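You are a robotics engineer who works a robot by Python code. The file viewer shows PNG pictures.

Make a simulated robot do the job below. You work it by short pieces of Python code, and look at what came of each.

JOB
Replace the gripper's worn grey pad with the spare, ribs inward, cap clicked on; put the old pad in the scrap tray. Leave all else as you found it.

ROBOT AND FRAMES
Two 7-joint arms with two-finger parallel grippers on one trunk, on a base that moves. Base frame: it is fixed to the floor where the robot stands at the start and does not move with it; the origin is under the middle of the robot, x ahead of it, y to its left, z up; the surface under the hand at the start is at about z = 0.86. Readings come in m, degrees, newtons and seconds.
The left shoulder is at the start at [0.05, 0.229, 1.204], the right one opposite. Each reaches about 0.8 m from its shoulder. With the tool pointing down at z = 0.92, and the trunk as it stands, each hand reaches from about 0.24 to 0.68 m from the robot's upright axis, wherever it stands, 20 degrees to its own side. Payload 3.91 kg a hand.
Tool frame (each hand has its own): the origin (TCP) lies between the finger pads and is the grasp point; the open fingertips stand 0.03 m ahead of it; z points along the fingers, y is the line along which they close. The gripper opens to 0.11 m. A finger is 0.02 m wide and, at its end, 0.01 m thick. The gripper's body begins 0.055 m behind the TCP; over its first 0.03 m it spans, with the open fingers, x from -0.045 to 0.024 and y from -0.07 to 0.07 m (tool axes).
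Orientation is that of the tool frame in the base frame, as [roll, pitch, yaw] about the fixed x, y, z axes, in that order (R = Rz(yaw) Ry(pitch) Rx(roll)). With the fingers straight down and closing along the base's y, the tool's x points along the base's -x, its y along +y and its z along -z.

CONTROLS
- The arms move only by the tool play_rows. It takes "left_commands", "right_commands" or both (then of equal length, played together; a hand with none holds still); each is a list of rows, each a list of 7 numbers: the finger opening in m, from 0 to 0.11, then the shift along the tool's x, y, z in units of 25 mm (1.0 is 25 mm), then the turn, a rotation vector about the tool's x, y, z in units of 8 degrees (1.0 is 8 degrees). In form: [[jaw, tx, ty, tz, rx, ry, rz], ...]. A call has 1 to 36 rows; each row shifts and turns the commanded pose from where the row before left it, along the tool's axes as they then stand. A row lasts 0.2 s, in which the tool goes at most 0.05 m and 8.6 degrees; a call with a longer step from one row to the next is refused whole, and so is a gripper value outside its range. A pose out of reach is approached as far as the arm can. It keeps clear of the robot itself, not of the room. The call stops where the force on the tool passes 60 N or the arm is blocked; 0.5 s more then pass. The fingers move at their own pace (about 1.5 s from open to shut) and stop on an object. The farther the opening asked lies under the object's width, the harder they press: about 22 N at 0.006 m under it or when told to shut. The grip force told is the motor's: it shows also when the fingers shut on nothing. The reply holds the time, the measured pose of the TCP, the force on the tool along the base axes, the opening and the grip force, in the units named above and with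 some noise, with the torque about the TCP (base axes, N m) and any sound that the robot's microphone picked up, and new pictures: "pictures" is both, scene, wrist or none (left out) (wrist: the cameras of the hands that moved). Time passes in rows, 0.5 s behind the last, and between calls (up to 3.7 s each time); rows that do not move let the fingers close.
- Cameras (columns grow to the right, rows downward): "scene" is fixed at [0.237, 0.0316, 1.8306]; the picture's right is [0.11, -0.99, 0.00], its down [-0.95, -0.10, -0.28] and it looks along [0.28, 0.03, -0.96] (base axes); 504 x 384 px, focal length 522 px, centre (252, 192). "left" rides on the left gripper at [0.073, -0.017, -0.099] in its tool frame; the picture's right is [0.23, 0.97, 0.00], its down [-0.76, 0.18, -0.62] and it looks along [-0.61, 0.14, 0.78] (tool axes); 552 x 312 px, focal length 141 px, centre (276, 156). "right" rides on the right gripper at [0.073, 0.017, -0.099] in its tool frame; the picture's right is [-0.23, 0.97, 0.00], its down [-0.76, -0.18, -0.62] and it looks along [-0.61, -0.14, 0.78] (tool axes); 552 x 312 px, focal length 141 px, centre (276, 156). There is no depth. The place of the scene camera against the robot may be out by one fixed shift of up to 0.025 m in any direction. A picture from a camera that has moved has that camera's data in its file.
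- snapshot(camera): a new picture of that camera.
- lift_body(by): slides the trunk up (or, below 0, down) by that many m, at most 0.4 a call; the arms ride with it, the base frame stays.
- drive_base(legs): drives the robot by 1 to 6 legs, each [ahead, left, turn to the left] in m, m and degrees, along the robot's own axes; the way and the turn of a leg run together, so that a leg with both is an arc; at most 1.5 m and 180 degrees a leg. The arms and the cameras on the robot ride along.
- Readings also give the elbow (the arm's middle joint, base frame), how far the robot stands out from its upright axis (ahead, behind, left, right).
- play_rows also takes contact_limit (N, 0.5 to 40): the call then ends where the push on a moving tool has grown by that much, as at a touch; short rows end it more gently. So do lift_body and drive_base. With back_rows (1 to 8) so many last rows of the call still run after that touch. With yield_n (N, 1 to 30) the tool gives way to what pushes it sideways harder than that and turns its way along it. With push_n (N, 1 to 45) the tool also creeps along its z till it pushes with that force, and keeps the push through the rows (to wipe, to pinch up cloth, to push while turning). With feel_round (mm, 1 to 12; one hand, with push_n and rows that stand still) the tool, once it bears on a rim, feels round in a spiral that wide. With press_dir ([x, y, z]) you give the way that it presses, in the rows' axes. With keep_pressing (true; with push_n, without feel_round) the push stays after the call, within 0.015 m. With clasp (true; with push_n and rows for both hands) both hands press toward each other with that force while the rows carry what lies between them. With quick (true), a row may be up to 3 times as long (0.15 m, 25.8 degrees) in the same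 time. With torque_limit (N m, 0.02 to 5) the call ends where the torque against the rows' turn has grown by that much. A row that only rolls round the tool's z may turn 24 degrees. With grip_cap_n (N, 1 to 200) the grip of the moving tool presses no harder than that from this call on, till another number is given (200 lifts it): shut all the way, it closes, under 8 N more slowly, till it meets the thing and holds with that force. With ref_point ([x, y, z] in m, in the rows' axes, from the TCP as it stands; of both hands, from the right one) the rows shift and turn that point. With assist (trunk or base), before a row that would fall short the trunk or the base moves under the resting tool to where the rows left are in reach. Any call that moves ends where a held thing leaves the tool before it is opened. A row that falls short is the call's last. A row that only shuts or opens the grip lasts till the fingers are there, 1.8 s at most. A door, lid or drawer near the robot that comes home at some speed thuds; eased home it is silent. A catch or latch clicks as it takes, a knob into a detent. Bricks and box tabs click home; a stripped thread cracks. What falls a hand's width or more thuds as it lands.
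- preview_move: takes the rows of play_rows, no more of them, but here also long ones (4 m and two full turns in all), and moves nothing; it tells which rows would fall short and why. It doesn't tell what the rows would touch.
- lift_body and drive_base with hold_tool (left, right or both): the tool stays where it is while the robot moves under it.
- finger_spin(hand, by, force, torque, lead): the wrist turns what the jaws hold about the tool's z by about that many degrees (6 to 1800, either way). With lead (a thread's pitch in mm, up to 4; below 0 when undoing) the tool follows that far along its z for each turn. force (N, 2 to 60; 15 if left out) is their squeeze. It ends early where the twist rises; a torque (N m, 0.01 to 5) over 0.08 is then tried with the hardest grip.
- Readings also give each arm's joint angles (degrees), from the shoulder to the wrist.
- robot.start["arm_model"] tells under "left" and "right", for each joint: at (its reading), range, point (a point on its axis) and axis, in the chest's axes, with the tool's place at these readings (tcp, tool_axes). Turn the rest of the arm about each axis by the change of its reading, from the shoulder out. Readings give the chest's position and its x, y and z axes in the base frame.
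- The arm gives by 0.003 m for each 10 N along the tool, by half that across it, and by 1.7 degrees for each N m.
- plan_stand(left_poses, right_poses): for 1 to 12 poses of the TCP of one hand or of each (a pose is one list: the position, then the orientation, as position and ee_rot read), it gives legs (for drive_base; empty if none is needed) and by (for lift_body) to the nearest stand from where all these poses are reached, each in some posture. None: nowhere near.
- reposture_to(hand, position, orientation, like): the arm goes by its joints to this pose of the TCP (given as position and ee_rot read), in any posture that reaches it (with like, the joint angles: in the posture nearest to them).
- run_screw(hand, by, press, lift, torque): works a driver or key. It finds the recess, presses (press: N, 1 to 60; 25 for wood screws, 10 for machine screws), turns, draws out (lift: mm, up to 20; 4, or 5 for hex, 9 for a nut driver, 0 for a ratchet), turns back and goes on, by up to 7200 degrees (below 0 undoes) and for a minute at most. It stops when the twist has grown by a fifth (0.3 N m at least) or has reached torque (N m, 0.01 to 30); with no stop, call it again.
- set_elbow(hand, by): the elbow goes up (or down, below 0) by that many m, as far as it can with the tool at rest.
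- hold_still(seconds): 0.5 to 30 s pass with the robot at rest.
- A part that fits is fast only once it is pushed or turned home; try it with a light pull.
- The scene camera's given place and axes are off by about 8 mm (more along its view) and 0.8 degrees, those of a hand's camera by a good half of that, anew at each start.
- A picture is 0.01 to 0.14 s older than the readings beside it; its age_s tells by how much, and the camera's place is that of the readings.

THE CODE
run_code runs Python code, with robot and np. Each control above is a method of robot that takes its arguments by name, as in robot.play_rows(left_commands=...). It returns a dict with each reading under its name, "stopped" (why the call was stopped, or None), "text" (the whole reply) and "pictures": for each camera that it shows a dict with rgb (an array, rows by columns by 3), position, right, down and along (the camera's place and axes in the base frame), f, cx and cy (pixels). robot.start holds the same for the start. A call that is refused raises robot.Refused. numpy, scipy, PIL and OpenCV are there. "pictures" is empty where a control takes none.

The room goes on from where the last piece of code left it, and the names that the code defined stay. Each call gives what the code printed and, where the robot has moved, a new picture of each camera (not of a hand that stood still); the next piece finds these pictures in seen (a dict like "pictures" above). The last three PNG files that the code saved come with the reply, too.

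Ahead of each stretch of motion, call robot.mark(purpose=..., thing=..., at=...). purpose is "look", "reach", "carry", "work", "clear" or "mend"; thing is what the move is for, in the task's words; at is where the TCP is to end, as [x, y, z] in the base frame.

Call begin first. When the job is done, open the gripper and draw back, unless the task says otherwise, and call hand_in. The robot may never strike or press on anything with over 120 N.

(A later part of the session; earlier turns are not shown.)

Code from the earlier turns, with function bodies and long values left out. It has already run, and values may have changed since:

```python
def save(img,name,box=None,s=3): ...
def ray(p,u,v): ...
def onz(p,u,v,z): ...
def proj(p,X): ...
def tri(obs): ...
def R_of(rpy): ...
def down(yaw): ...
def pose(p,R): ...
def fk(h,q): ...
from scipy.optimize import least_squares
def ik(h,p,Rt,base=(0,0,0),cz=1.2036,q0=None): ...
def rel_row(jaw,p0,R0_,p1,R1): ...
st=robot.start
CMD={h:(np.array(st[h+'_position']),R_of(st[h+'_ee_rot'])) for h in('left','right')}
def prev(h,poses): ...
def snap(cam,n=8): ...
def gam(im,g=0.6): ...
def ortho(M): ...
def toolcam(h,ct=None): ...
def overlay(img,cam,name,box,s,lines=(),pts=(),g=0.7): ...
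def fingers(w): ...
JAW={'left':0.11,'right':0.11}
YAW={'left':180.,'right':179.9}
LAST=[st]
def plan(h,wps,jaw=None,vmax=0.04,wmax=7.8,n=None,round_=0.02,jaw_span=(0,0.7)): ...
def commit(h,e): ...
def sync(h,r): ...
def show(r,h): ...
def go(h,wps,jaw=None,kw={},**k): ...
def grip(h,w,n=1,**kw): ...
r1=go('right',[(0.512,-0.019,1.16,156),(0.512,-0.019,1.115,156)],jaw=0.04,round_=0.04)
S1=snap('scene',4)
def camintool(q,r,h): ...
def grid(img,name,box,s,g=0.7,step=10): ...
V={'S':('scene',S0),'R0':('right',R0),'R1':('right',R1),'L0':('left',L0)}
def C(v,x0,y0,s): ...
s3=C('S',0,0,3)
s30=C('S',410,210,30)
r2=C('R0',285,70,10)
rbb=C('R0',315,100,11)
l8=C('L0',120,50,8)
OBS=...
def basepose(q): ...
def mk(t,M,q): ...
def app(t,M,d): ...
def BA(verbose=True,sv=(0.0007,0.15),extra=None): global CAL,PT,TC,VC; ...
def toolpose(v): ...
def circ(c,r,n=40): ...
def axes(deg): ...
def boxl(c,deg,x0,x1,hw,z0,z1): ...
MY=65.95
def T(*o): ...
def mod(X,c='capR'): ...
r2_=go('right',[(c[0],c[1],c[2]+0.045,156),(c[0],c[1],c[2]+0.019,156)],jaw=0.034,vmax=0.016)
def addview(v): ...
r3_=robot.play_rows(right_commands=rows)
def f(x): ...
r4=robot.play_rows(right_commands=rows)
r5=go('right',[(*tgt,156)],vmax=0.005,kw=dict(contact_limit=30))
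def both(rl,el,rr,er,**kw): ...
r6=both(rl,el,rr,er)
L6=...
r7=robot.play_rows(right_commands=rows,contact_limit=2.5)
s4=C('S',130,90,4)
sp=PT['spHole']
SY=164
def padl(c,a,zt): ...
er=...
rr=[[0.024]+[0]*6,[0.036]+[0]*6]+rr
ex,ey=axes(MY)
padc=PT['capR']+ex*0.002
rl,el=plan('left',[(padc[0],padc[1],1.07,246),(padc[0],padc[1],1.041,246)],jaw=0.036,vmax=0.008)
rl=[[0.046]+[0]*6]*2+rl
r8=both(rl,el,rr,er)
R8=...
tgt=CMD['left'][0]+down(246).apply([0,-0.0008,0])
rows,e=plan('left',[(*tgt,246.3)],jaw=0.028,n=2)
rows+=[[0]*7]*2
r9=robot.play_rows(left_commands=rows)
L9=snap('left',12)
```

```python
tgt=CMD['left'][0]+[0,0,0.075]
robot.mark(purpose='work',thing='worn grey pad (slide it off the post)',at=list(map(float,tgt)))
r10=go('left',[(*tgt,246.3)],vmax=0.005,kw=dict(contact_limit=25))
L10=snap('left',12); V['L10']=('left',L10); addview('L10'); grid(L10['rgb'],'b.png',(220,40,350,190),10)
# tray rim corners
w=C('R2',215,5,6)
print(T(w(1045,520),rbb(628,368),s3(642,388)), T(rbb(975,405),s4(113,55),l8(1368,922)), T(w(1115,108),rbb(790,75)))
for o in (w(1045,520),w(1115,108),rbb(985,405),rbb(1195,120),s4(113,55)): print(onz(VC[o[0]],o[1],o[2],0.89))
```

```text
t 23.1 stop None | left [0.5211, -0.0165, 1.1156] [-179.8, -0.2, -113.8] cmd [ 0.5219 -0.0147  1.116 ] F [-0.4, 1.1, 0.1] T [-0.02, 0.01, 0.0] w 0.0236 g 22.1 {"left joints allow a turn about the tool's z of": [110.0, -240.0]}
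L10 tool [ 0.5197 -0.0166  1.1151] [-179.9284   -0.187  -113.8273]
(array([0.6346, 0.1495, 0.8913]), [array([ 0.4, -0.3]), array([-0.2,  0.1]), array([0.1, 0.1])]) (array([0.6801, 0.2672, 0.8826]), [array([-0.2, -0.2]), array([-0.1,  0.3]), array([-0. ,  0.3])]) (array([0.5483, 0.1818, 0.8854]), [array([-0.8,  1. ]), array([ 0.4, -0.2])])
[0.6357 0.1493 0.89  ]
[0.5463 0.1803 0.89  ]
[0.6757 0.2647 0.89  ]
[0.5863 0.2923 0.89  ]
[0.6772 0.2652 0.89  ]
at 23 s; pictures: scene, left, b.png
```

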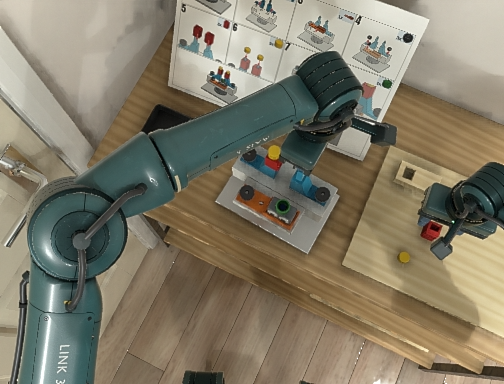

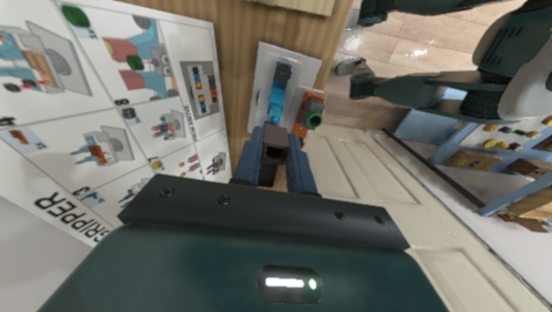

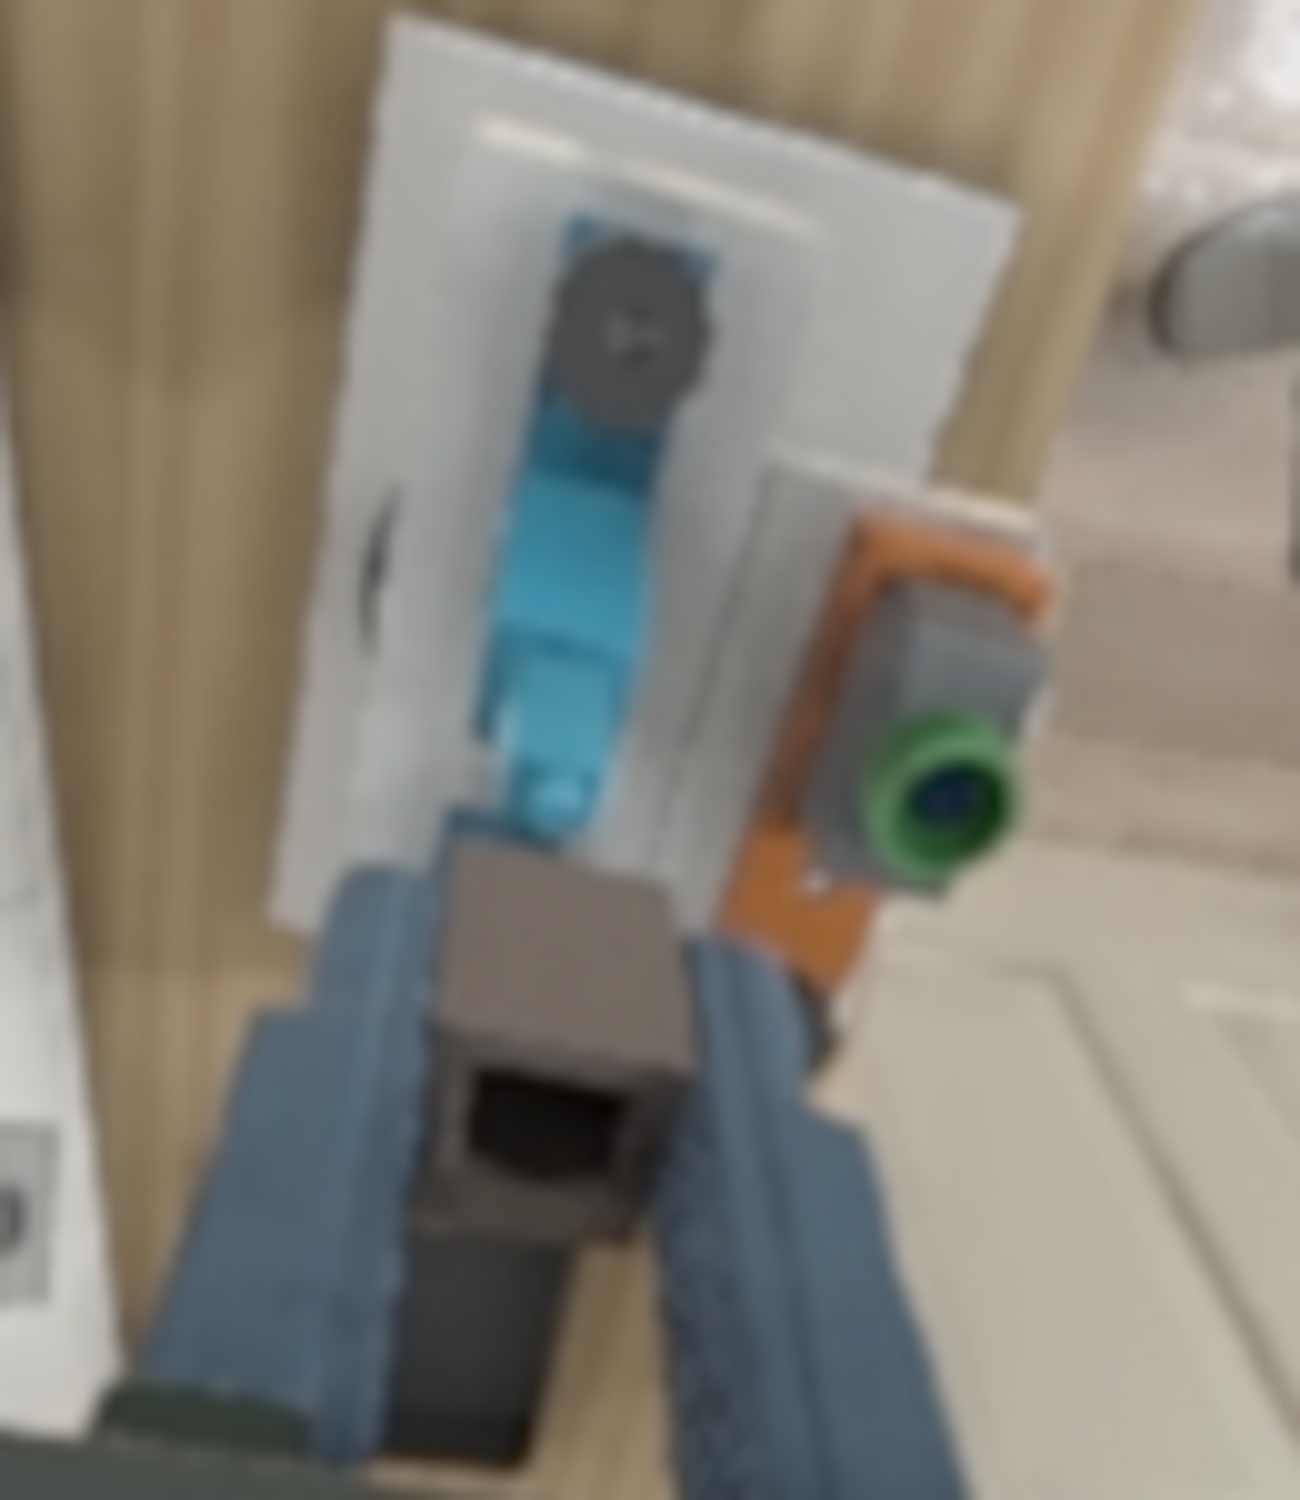

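```python
w=C('L10',220,40,10)
for k,xy in dict(knobR=(630,339),green=(945,803),plateFR=(1022,208),plateBR=(390,9)).items(): OBS[k].append(w(*xy))
w=C('L8',220,40,9)
for k,xy in dict(knobR=(571,397),green=(980,977),plateFR=(1020,208)).items(): OBS[k].append(w(*xy))
OBS['green']=[o for o in OBS['green'] if o[0]!='L0']
w=C('R8',0,0,3); OBS['plateBR'].append(w(1283,265)); OBS['matBR'].append(w(485,601)); OBS['sheetR'].append(w(1174,446))
w=C('R8',255,100,30); OBS['spHole'].append(w(648,980))
OBS['capM']=[C('R8',200,20,8)(738,256)]
S8=snap('scene',6)
def blob(img,box):
    a=img[box[1]:box[3],box[0]:box[2]]; m=np.clip(((a[...,0]+a[...,1])/2-a[...,2])/(a.sum(2)+1)-0.2,0,0.1); yy,xx=np.mgrid[box[1]:box[3],box[0]:box[2]]; return (m*(xx+.5)).sum()/m.sum(),(m*(yy+.5)).sum()/m.sum()
del OBS['capM']
BA(verbose=False,sv=(0.0012,0.15))
for k in('capR','capL','spHole','matFL','knobR','knobL'): print(k,PT[k])
for a,b in(('capL','capR'),('knobL','knobR'),('plateFL','plateFR')):
    d=PT[a]-PT[b]; print(np.degrees(np.arctan2(d[0],d[1])),np.linalg.norm(d))
for v in('R4','R7','R8','L8','L10'):
    p,R=toolpose(v); print(v,p,R.as_euler('xyz',degrees=True))
print('cap on mat',onz(VC['R8'],200+738/8,20+256/8,0.8785))
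O=[('b',-1,w(393,1250)),('b',1,w(1025,1150)),('f',-1,w(270,735)),('f',1,w(952,620)),('b',1,s30(607,312)),('b',-1,s30(983,455))]
def f(x):
    ex,ey=axes(x[3]*1000); r=[]
    for k,sd,(v,u,w_) in O:
        r+=list(proj(VC[v],x[:3]+ex*(-0.0095 if k=='b' else 0.0133)-ey*sd*0.012)-[u,w_])
    return r+list(proj(VC['R8'],x[:3])-w(648,980)[1:])+[(x[2]-0.9014)/0.001]
s=least_squares(f,[*PT['spHole'],0.164],x_scale=.001); print(s.x,np.round(s.fun,1))
overlay(R8['rgb'],VC['R8'],'a.png',(255,100,300,148),25,padl(s.x[:3],s.x[3]*1000,s.x[2]))
```

```text
capR [ 0.5201 -0.0159  1.0468]
capL [0.5412 0.0316 1.0469]
spHole [ 0.4827 -0.2712  0.9044]
matFL [ 0.4048 -0.1143  0.8665]
knobR [ 0.5014 -0.0579  0.9773]
knobL [0.5601 0.0735 0.9774]
23.992698901643188 0.05199563190864135
24.099336041028383 0.14388773779678035
23.991525673749162 0.19925484274045818
R4 [ 0.5219 -0.0165  1.066 ] [-179.8669   -0.0451  155.9191]
R7 [ 0.4307 -0.2247  0.8994] [-179.7347    0.0335  156.0208]
R8 [ 0.483  -0.2696  0.9424] [-179.946    -0.1128  163.8272]
L8 [ 0.5189 -0.0155  1.0383] [-179.9364   -0.2504 -114.3581]
L10 [ 0.5201 -0.0171  1.1153] [-179.8952   -0.1951 -113.8084]
cap on mat [ 0.4286 -0.2245  0.8785]
[ 0.4848 -0.2718  0.9015  0.1608] [ 0.3 -0.  -0.4  0.2 -0.1 -0.6 -0.6 -0.4  0.  -0.9  0.  -0.1  0.5  0.3  0.1]
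at 23 s; pictures: a.png
```

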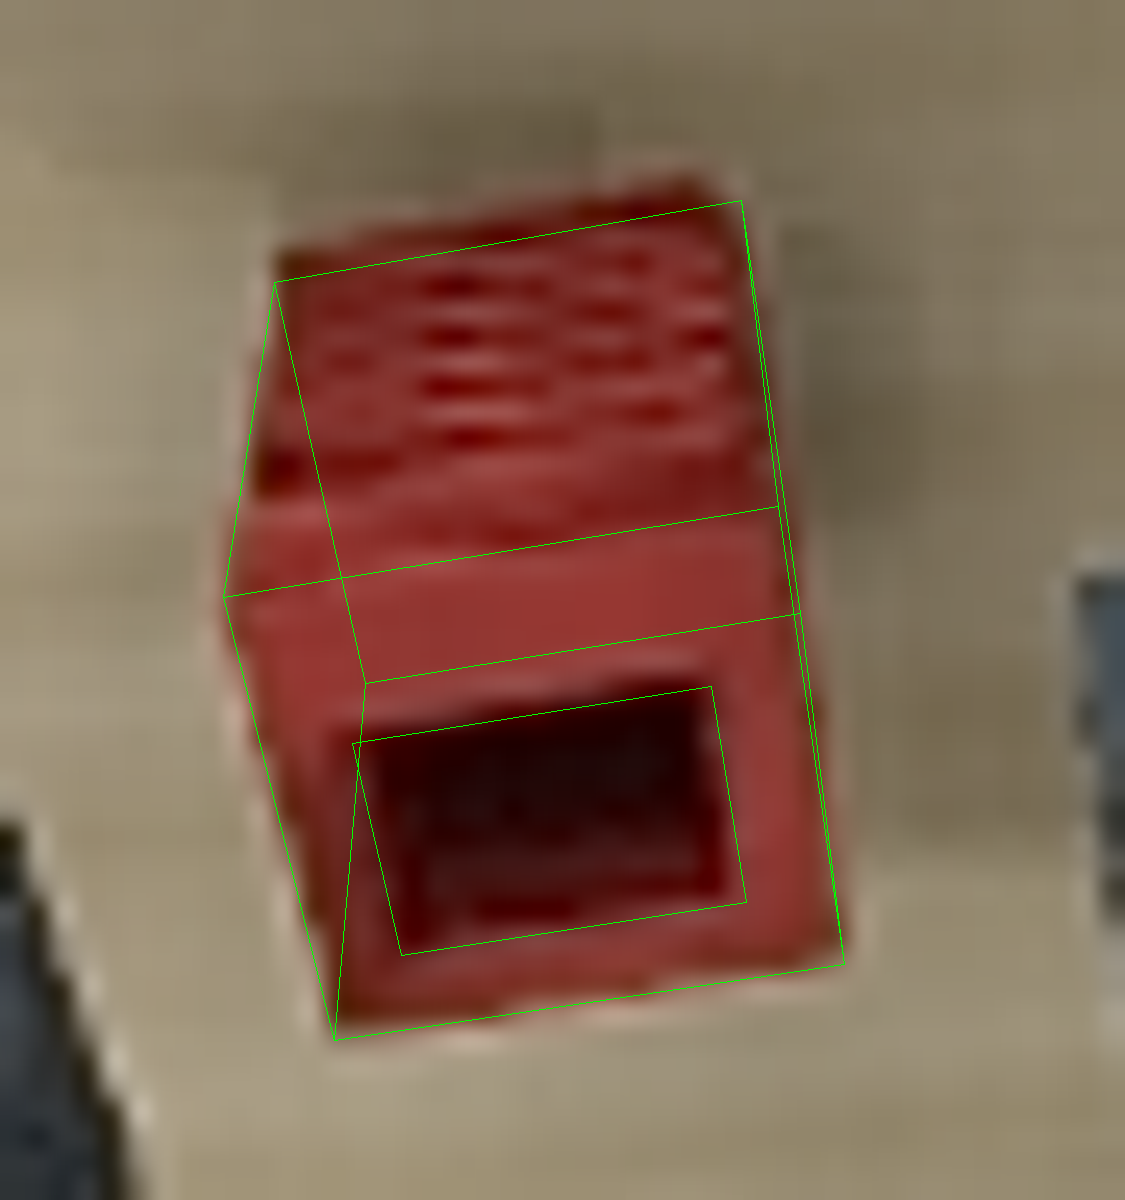

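```python
rl,el=plan('left',[(0.59,0.19,1.116,249),(0.605,0.222,1.03,251),(0.605,0.222,0.917,251)],vmax=0.035,round_=0.04)
rr,er=plan('right',[(0.4838,-0.2724,0.934,162.2),(0.4838,-0.2724,0.9105,162)],jaw=0.034,n=len(rl))
robot.mark(purpose='carry',thing='old pad (to the scrap tray)',at=[0.605,0.222,0.906])
r11=both(rl,el,rr,er)
if r11:
    print(r11['left_elbow'])
    R11=snap('right',24); V['R11']=('right',R11); p,R=addview('R11'); L11=snap('left',8); S11=snap('scene',6)
    overlay(R11['rgb'],TC['right'],'a.png',(240,100,320,180),16,fingers(0.034)+boxl([0,0,0],0,-0.0095,0.0133,0.012,0.008,0.044))
    grid(L11['rgb'],'b.png',(150,40,400,200),6); grid(S11['rgb'],'c.png',(255,135,335,205),16)
```

```text
t 26.5 stop None | left [0.6059, 0.2221, 0.9147] [-180.0, -0.2, -109.4] cmd [0.605 0.222 0.917] F [0.5, -0.3, -0.9] T [0.01, 0.0, 0.01] w 0.0236 g 22.0 {"left joints allow a turn about the tool's z of": [90.0, -260.0], "right joints allow a turn about the tool's z of": [290.0, -50.0]}
t 26.5 stop None | right [0.485, -0.2708, 0.9116] [-179.9, -0.2, 162.2] cmd [ 0.4838 -0.2724  0.9105] F [-0.1, 0.1, -0.2] T [0.02, 0.0, 0.0] w 0.0343 g 0.1 {"left joints allow a turn about the tool's z of": [90.0, -260.0], "right joints allow a turn about the tool's z of": [290.0, -50.0]}
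[0.3472, 0.3254, 1.2159]
R11 tool [ 0.4853 -0.2725  0.9121] [-179.8924   -0.1602  162.2228]
at 27 s; pictures: scene, right, left, a.png, b.png, c.png
```

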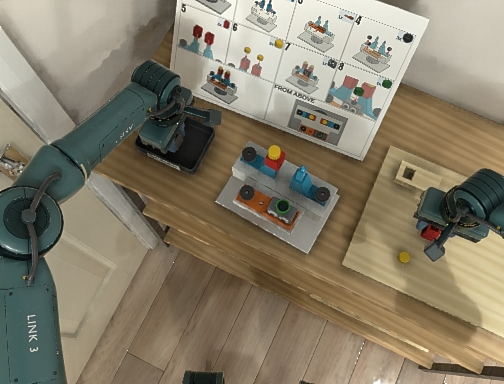

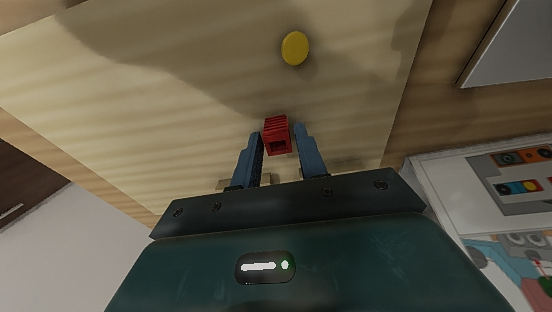

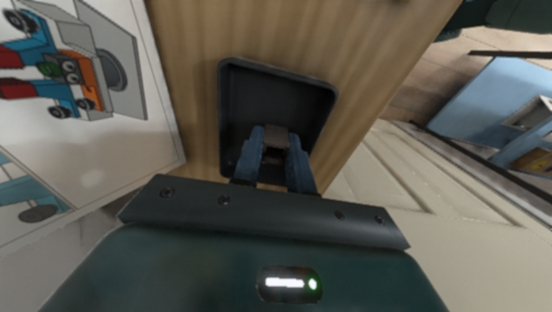

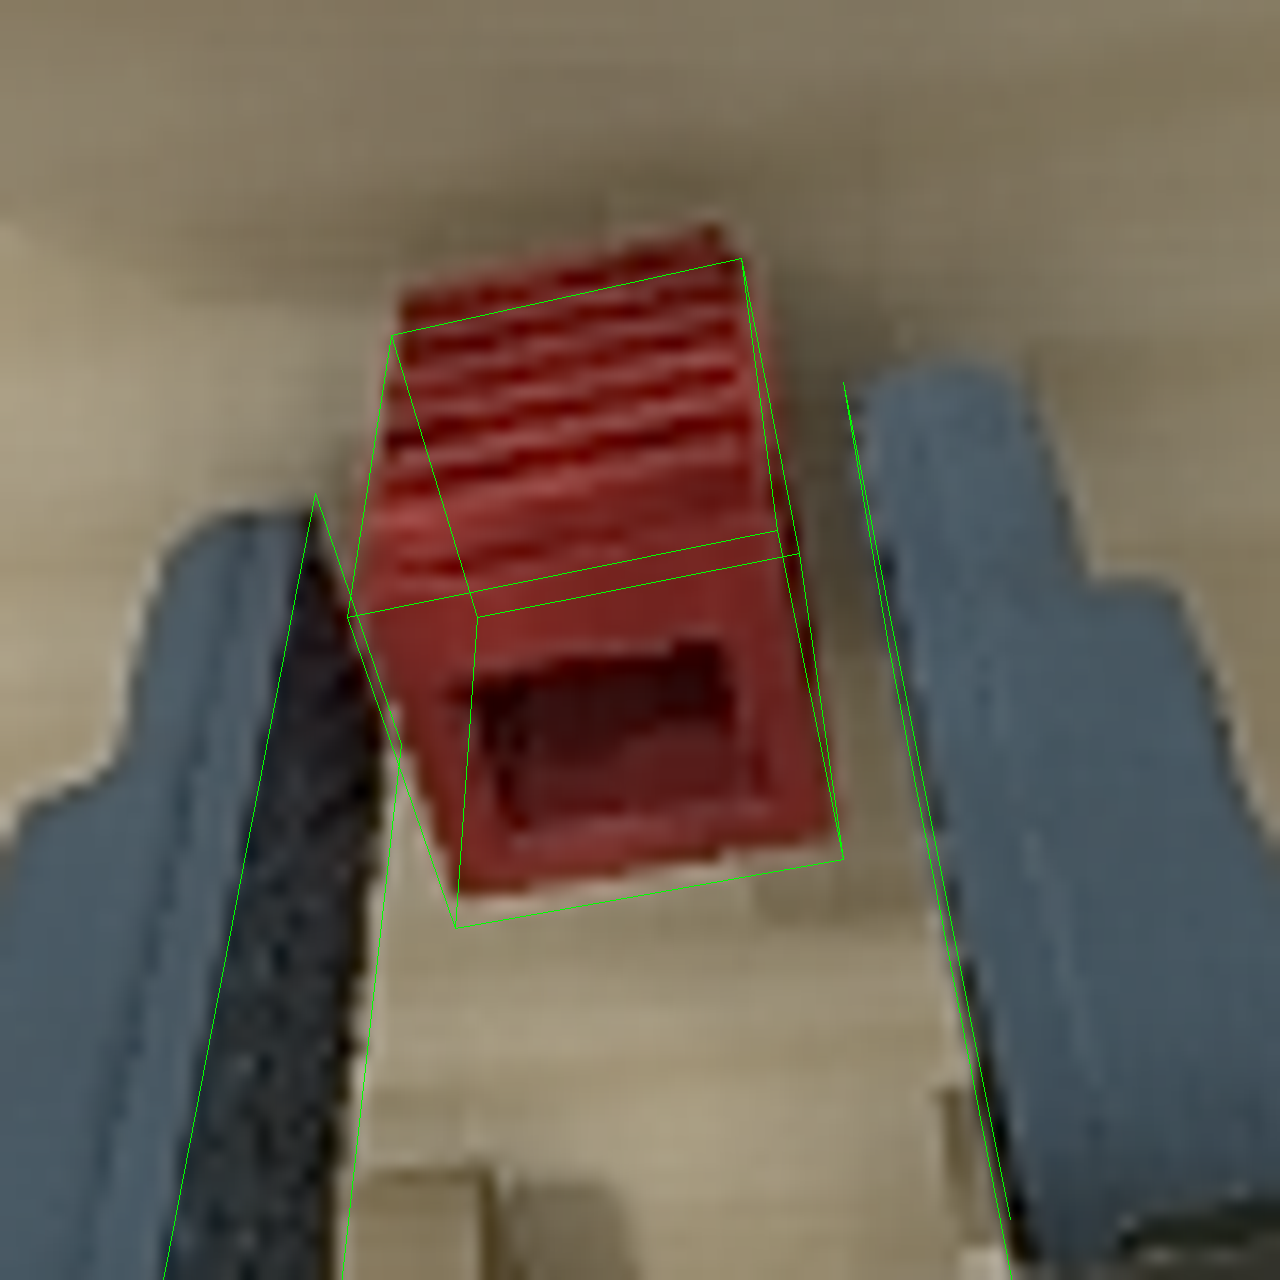

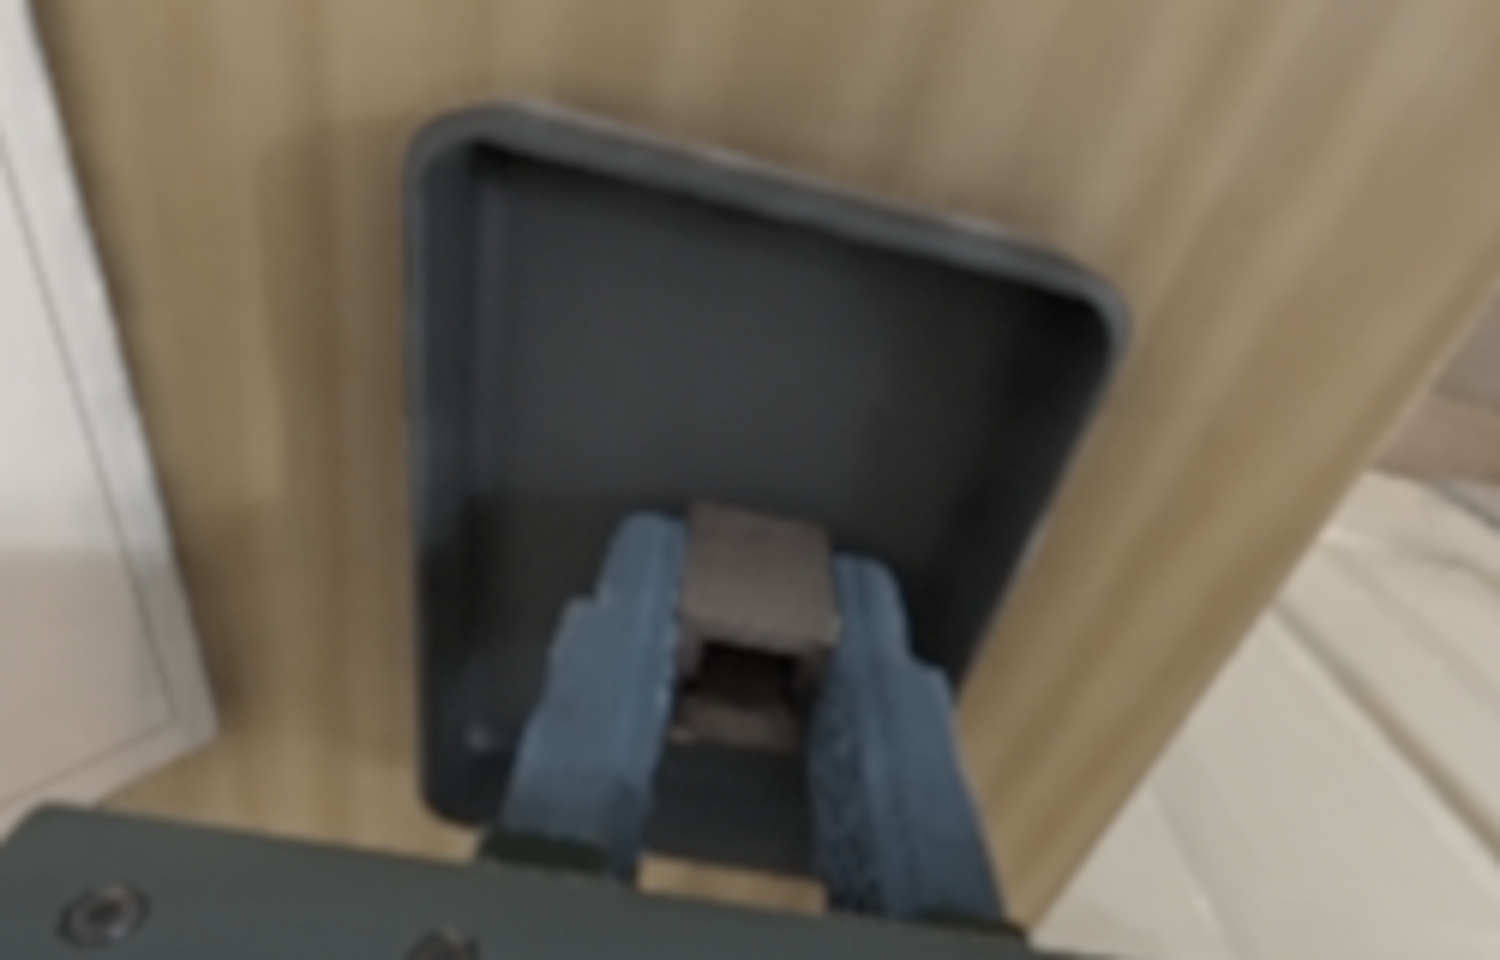

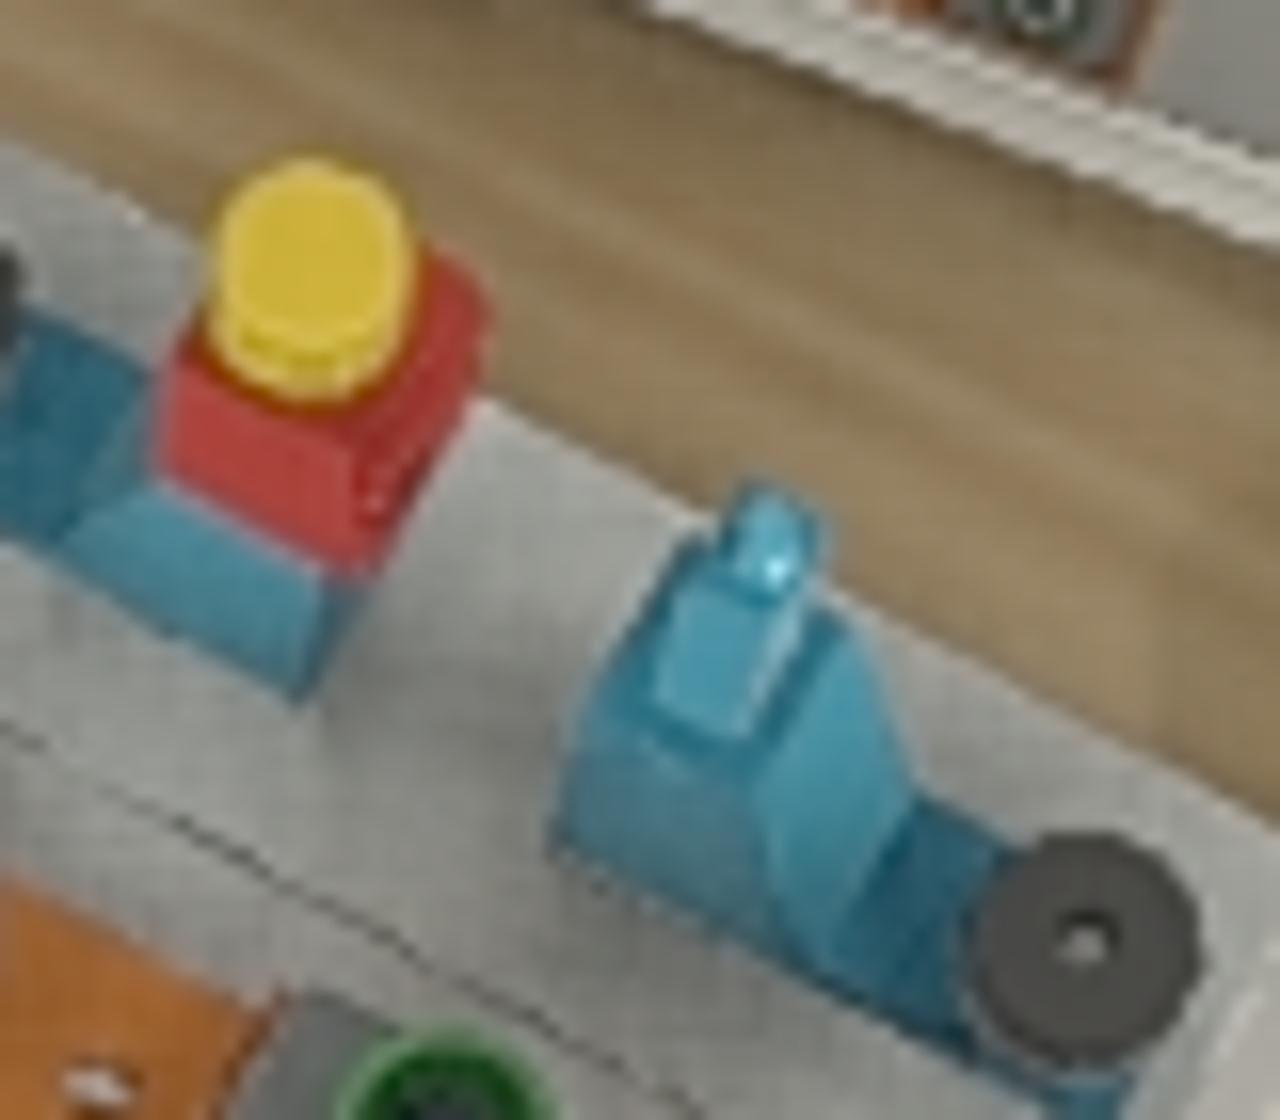

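```python
rows=[[0,0,0,0.0015/0.025,0,0,0]]*12
r12=robot.play_rows(left_commands=rows,contact_limit=2.5); show(r12,'left'); LAST[0]=r12
```

```text
t 29.2 stop stopped in row 11 (left hand): the force on the tool changed by as much as was asked; the commanded pose now lies on the row's line, as far along as the tool got | left [0.6039, 0.2206, 0.9036] [-180.0, -0.2, -109.4] cmd [0.605 0.222 0.917] F [0.3, 1.4, 0.1] T [-0.03, 0.03, -0.03] w 0.0236 g 21.7 {"left joints allow a turn about the tool's z of": [90.0, -260.0], 'stopped in row 11 (left hand)': "the force on the tool changed by as much as was asked; the commanded pose now lies on the row's line, as far along as the tool got"}
at 29 s; pictures: scene, left
```

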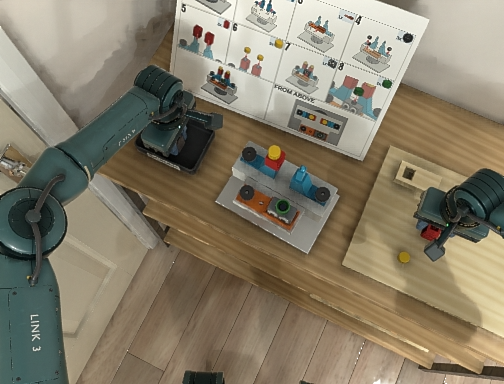

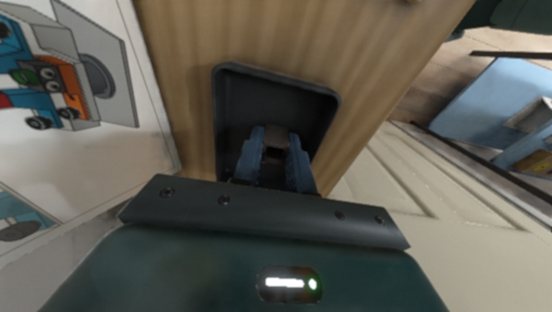

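```python
CMD['left']=(np.array([0.605,0.222,0.9035]),down(251)); JAW['left']=0.038
rl,el=plan('left',[(0.605,0.222,0.97,251),(0.578,0.228,1.05,251)],vmax=0.03,round_=0.03)
rl=[[0.028]+[0]*6,[0.038]+[0]*6]+rl
rr=[[0.027]+[0]*6,[0.0]*7]; er=(*CMD['right'],YAW['right'],0.0)
robot.mark(purpose='clear',thing='old pad in the scrap tray (the right hand grips the spare)',at=[0.578,0.228,1.05])
r13=both(rl,el,rr,er)
if r13:
    print(r13['left_elbow'])
    R13=snap('right',32); V['R13']=('right',R13); p,R=addview('R13'); L13=snap('left',8)
    overlay(R13['rgb'],TC['right'],'a.png',(250,105,310,165),22,fingers(0.024)+boxl([0.0012,0,0],0,-0.0095,0.0133,0.012,0.009,0.045))
    grid(L13['rgb'],'b.png',(150,0,400,160),6); grid(R13['rgb'],'c.png',(250,105,310,165),22,g=0.55)
```

```text
t 32.0 stop None | left [0.5782, 0.2265, 1.0485] [-180.0, -0.2, -109.4] cmd [0.578 0.228 1.05 ] F [-0.3, 0.1, 0.1] T [-0.02, 0.03, -0.01] w 0.0376 g 0.1 {"left joints allow a turn about the tool's z of": [90.0, -260.0], "right joints allow a turn about the tool's z of": [290.0, -50.0]}
t 32.0 stop None | right [0.4849, -0.2707, 0.9119] [-179.9, -0.1, 162.2] cmd [ 0.4838 -0.2724  0.9105] F [0.2, -0.4, 1.3] T [0.0, -0.02, 0.02] w 0.0236 g 21.9 {"left joints allow a turn about the tool's z of": [90.0, -260.0], "right joints allow a turn about the tool's z of": [290.0, -50.0]}
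[0.3165, 0.3626, 1.2935]
R13 tool [ 0.4853 -0.2724  0.9125] [-179.8876   -0.1405  162.2405]
at 32 s; pictures: scene, right, left, a.png, b.png, c.png
```

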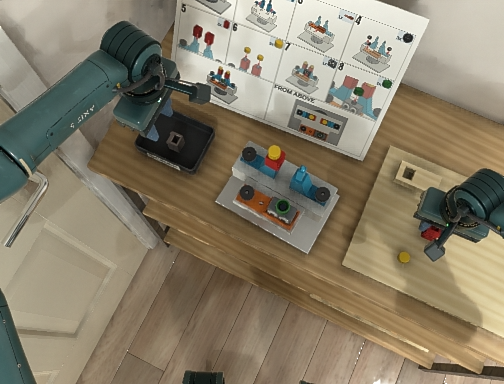

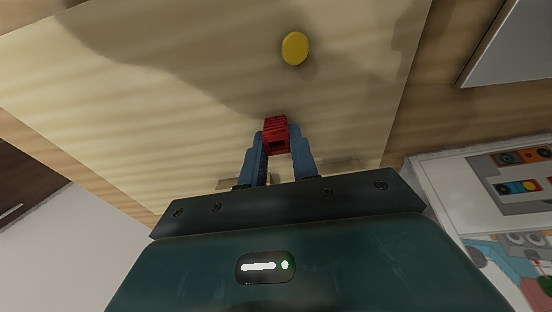

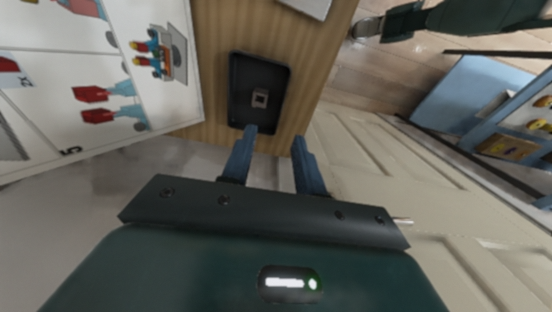

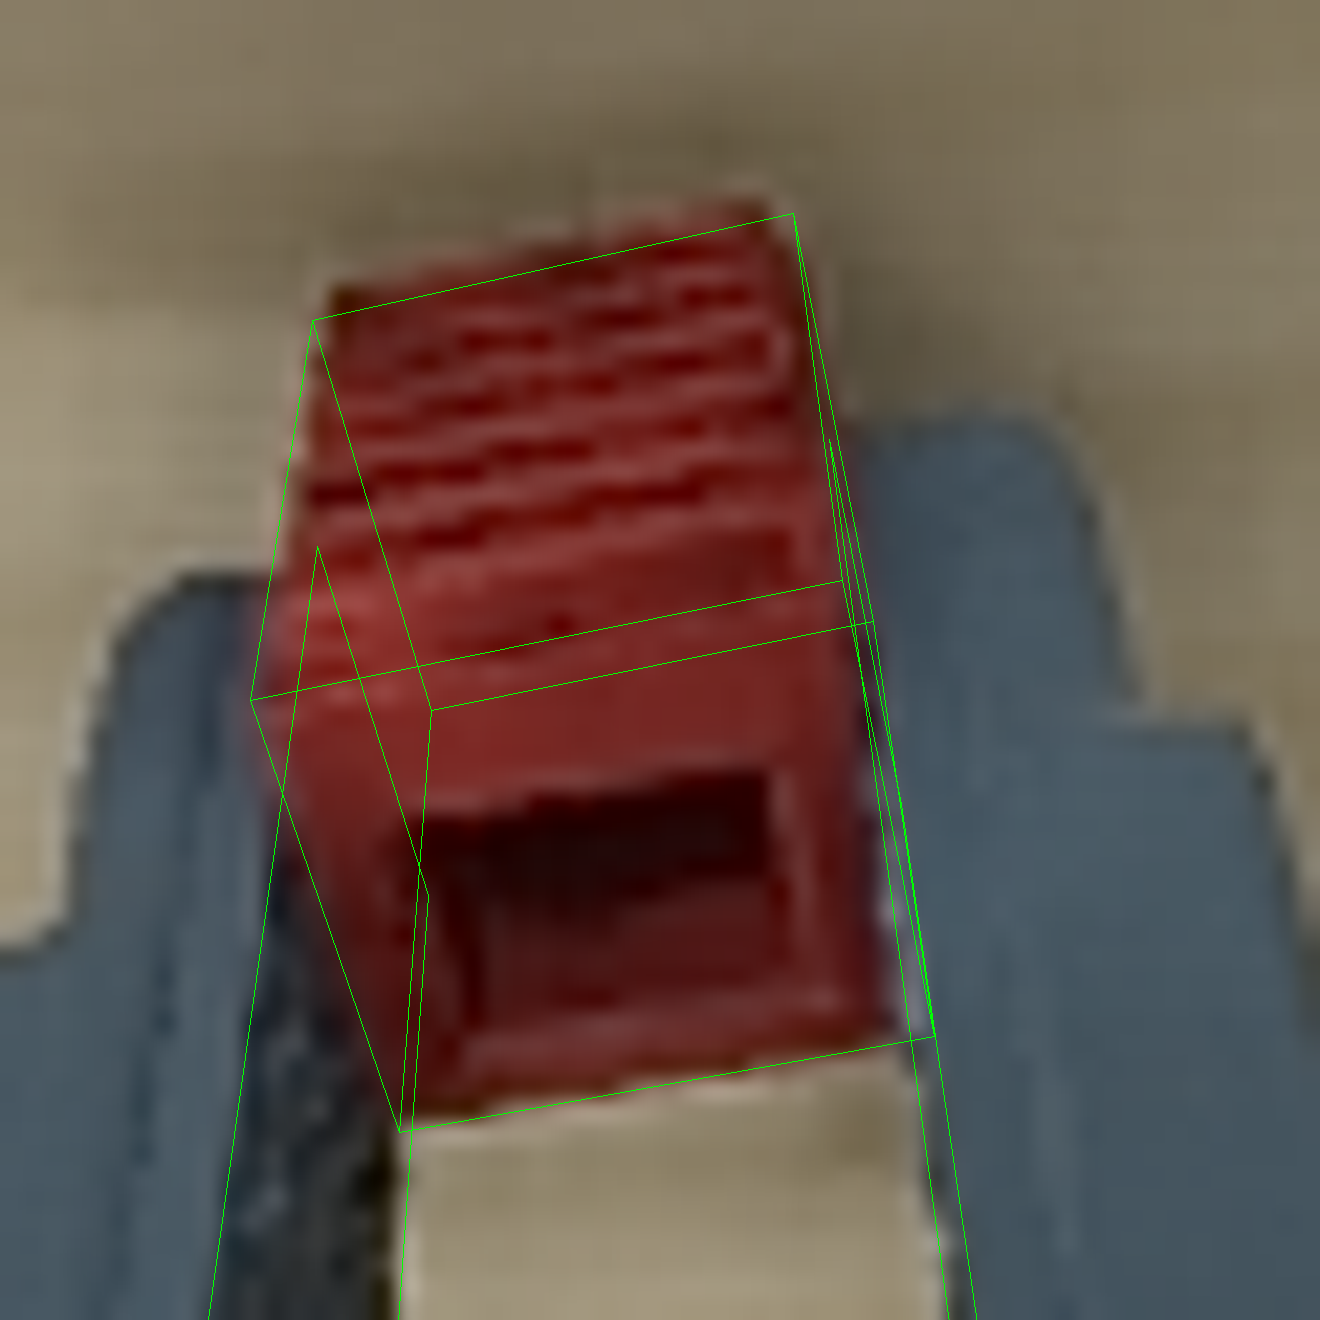

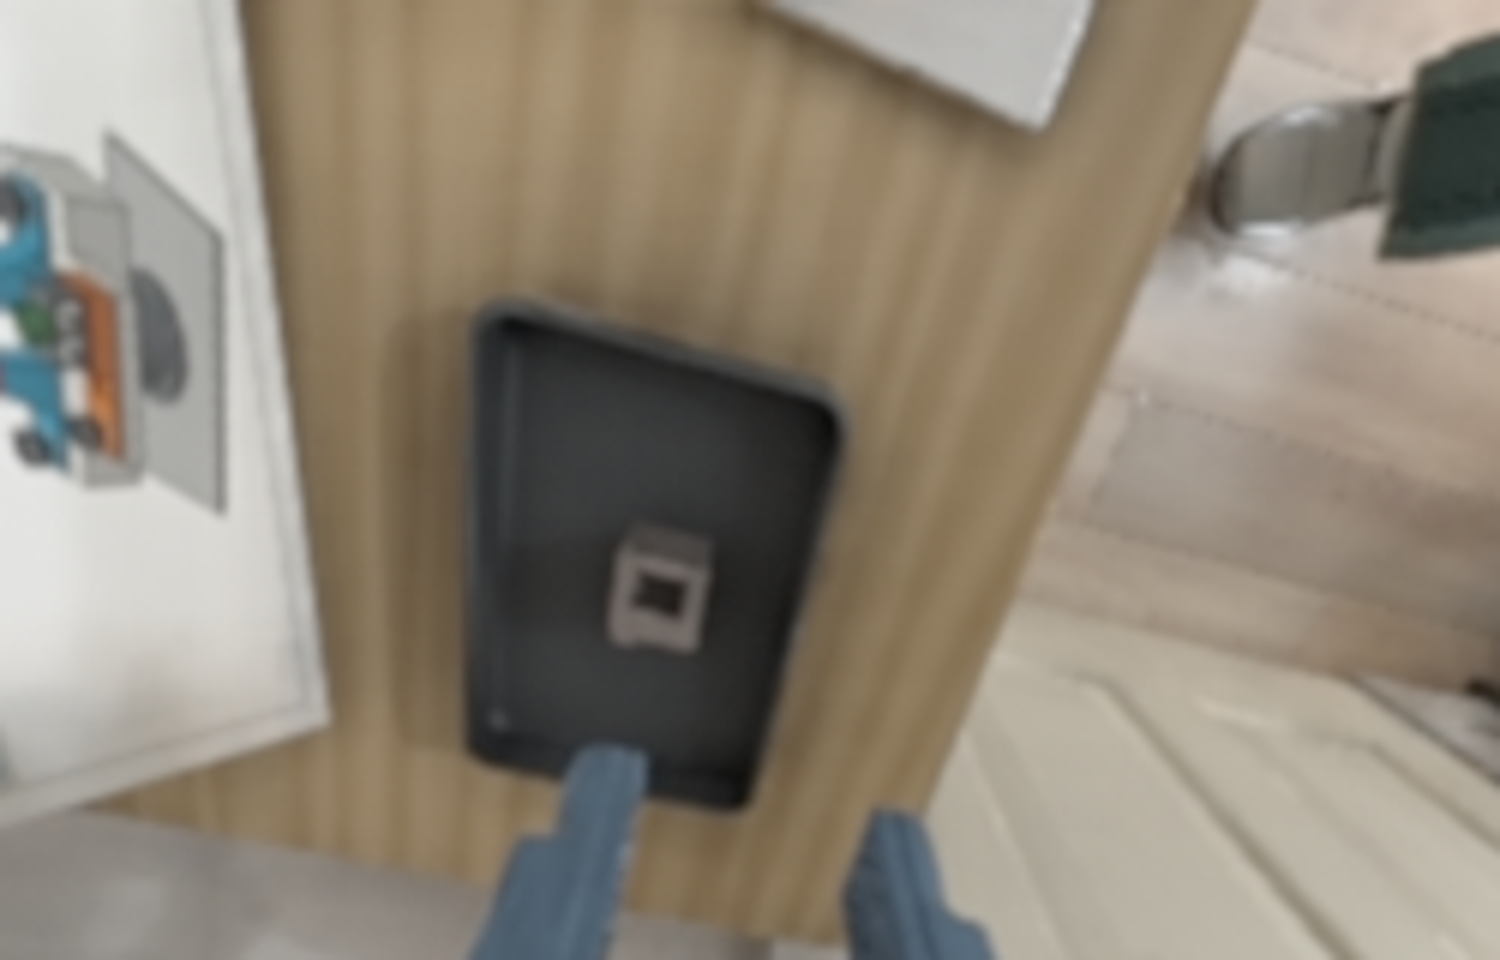

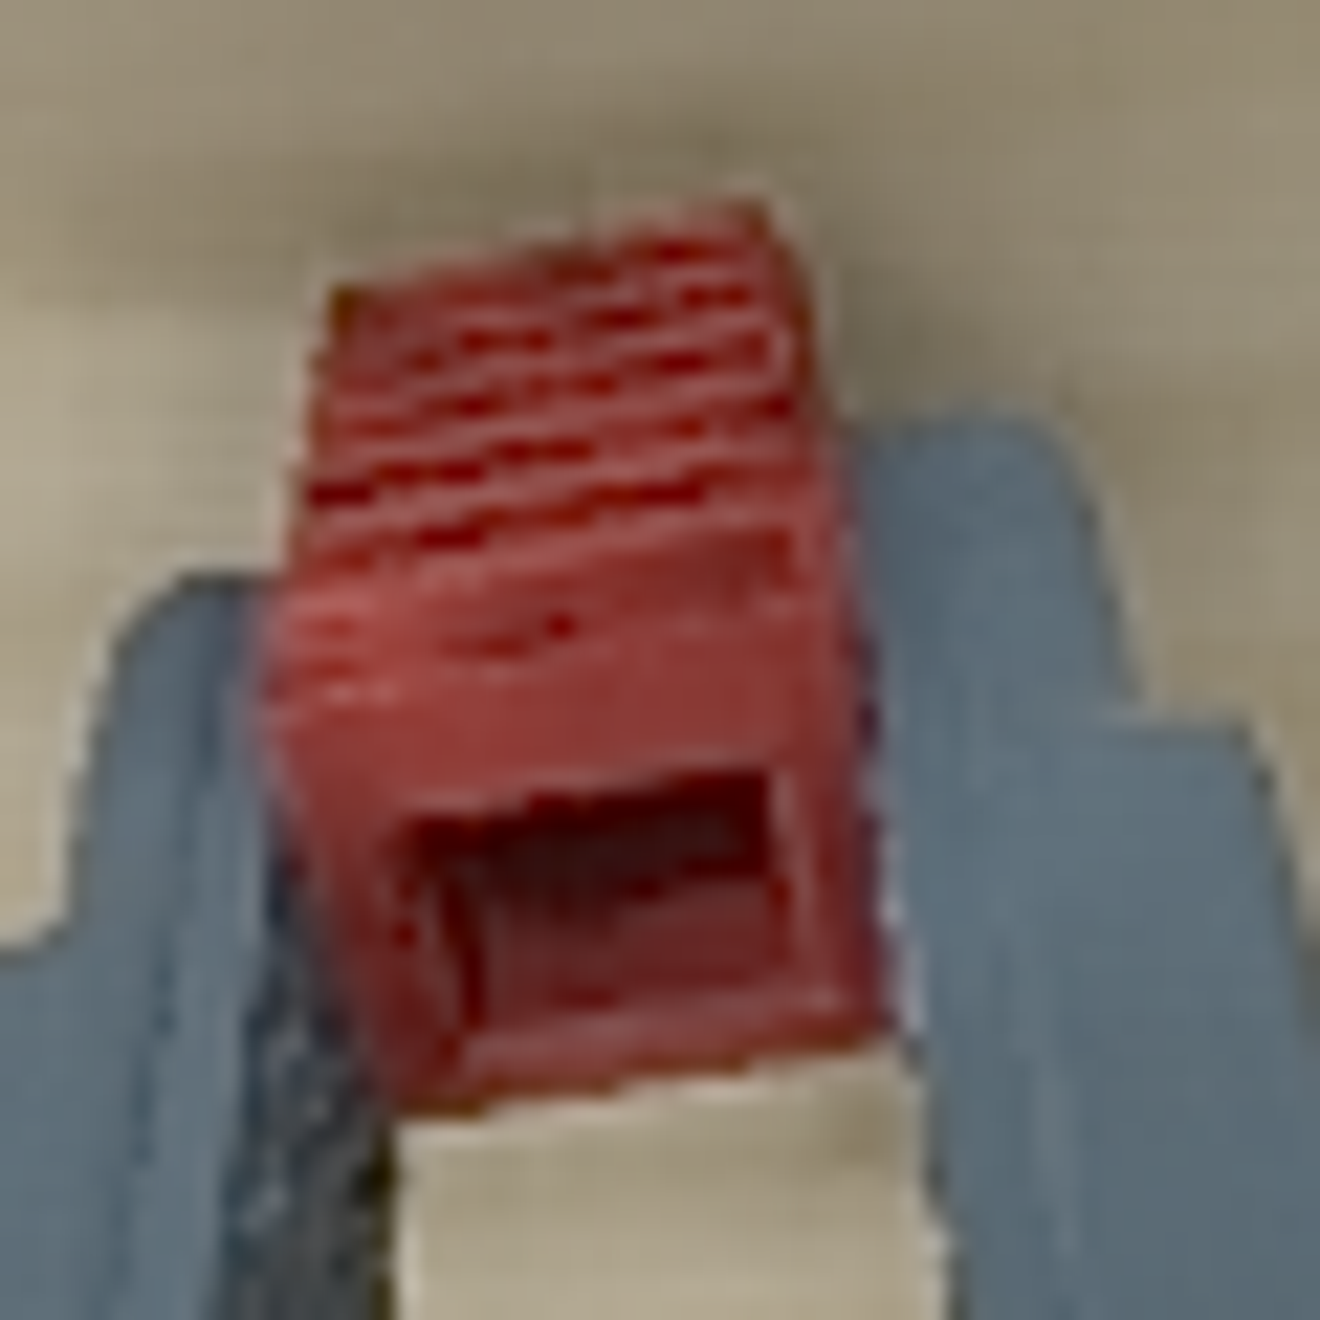

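```python
hc=onz(TC['right'],250+605/22,105+915/22,0.0094); print('bore in tool',hc)
c=PT['capR']; tgt=c-down(66).apply([hc[0],0,0])
robot.mark(purpose='carry',thing='spare pad (onto the bare post)',at=[float(tgt[0]),float(tgt[1]),1.043])
p0=CMD['right'][0]
r14=go('right',[(p0[0],p0[1],0.95,162),(0.49,-0.22,1.10,126),(0.512,-0.07,1.14,85),(tgt[0],tgt[1],1.135,66)],vmax=0.035,round_=0.04)
if r14:
    R14=snap('right',32); V['R14']=('right',R14); p,R=addview('R14')
    overlay(R14['rgb'],VC['R14'],'a.png',(200,20,360,170),10,[],list(PT.values()))
    grid(R14['rgb'],'b.png',(245,70,315,165),16)
```

```text
bore in tool [ 0.0009 -0.0006  0.0094]
t 35.8 stop None | right [0.5187, -0.0143, 1.1362] [179.9, 0.0, 65.9] cmd [ 0.5197 -0.0167  1.135 ] F [0.6, -0.4, -0.4] T [0.0, -0.01, -0.03] w 0.0236 g 22.0 {"right joints allow a turn about the tool's z of": [200.0, -160.0]}
R14 tool [ 0.5182 -0.016   1.1338] [179.933   -0.0088  66.116 ]
at 36 s; pictures: scene, right, a.png, b.png
```

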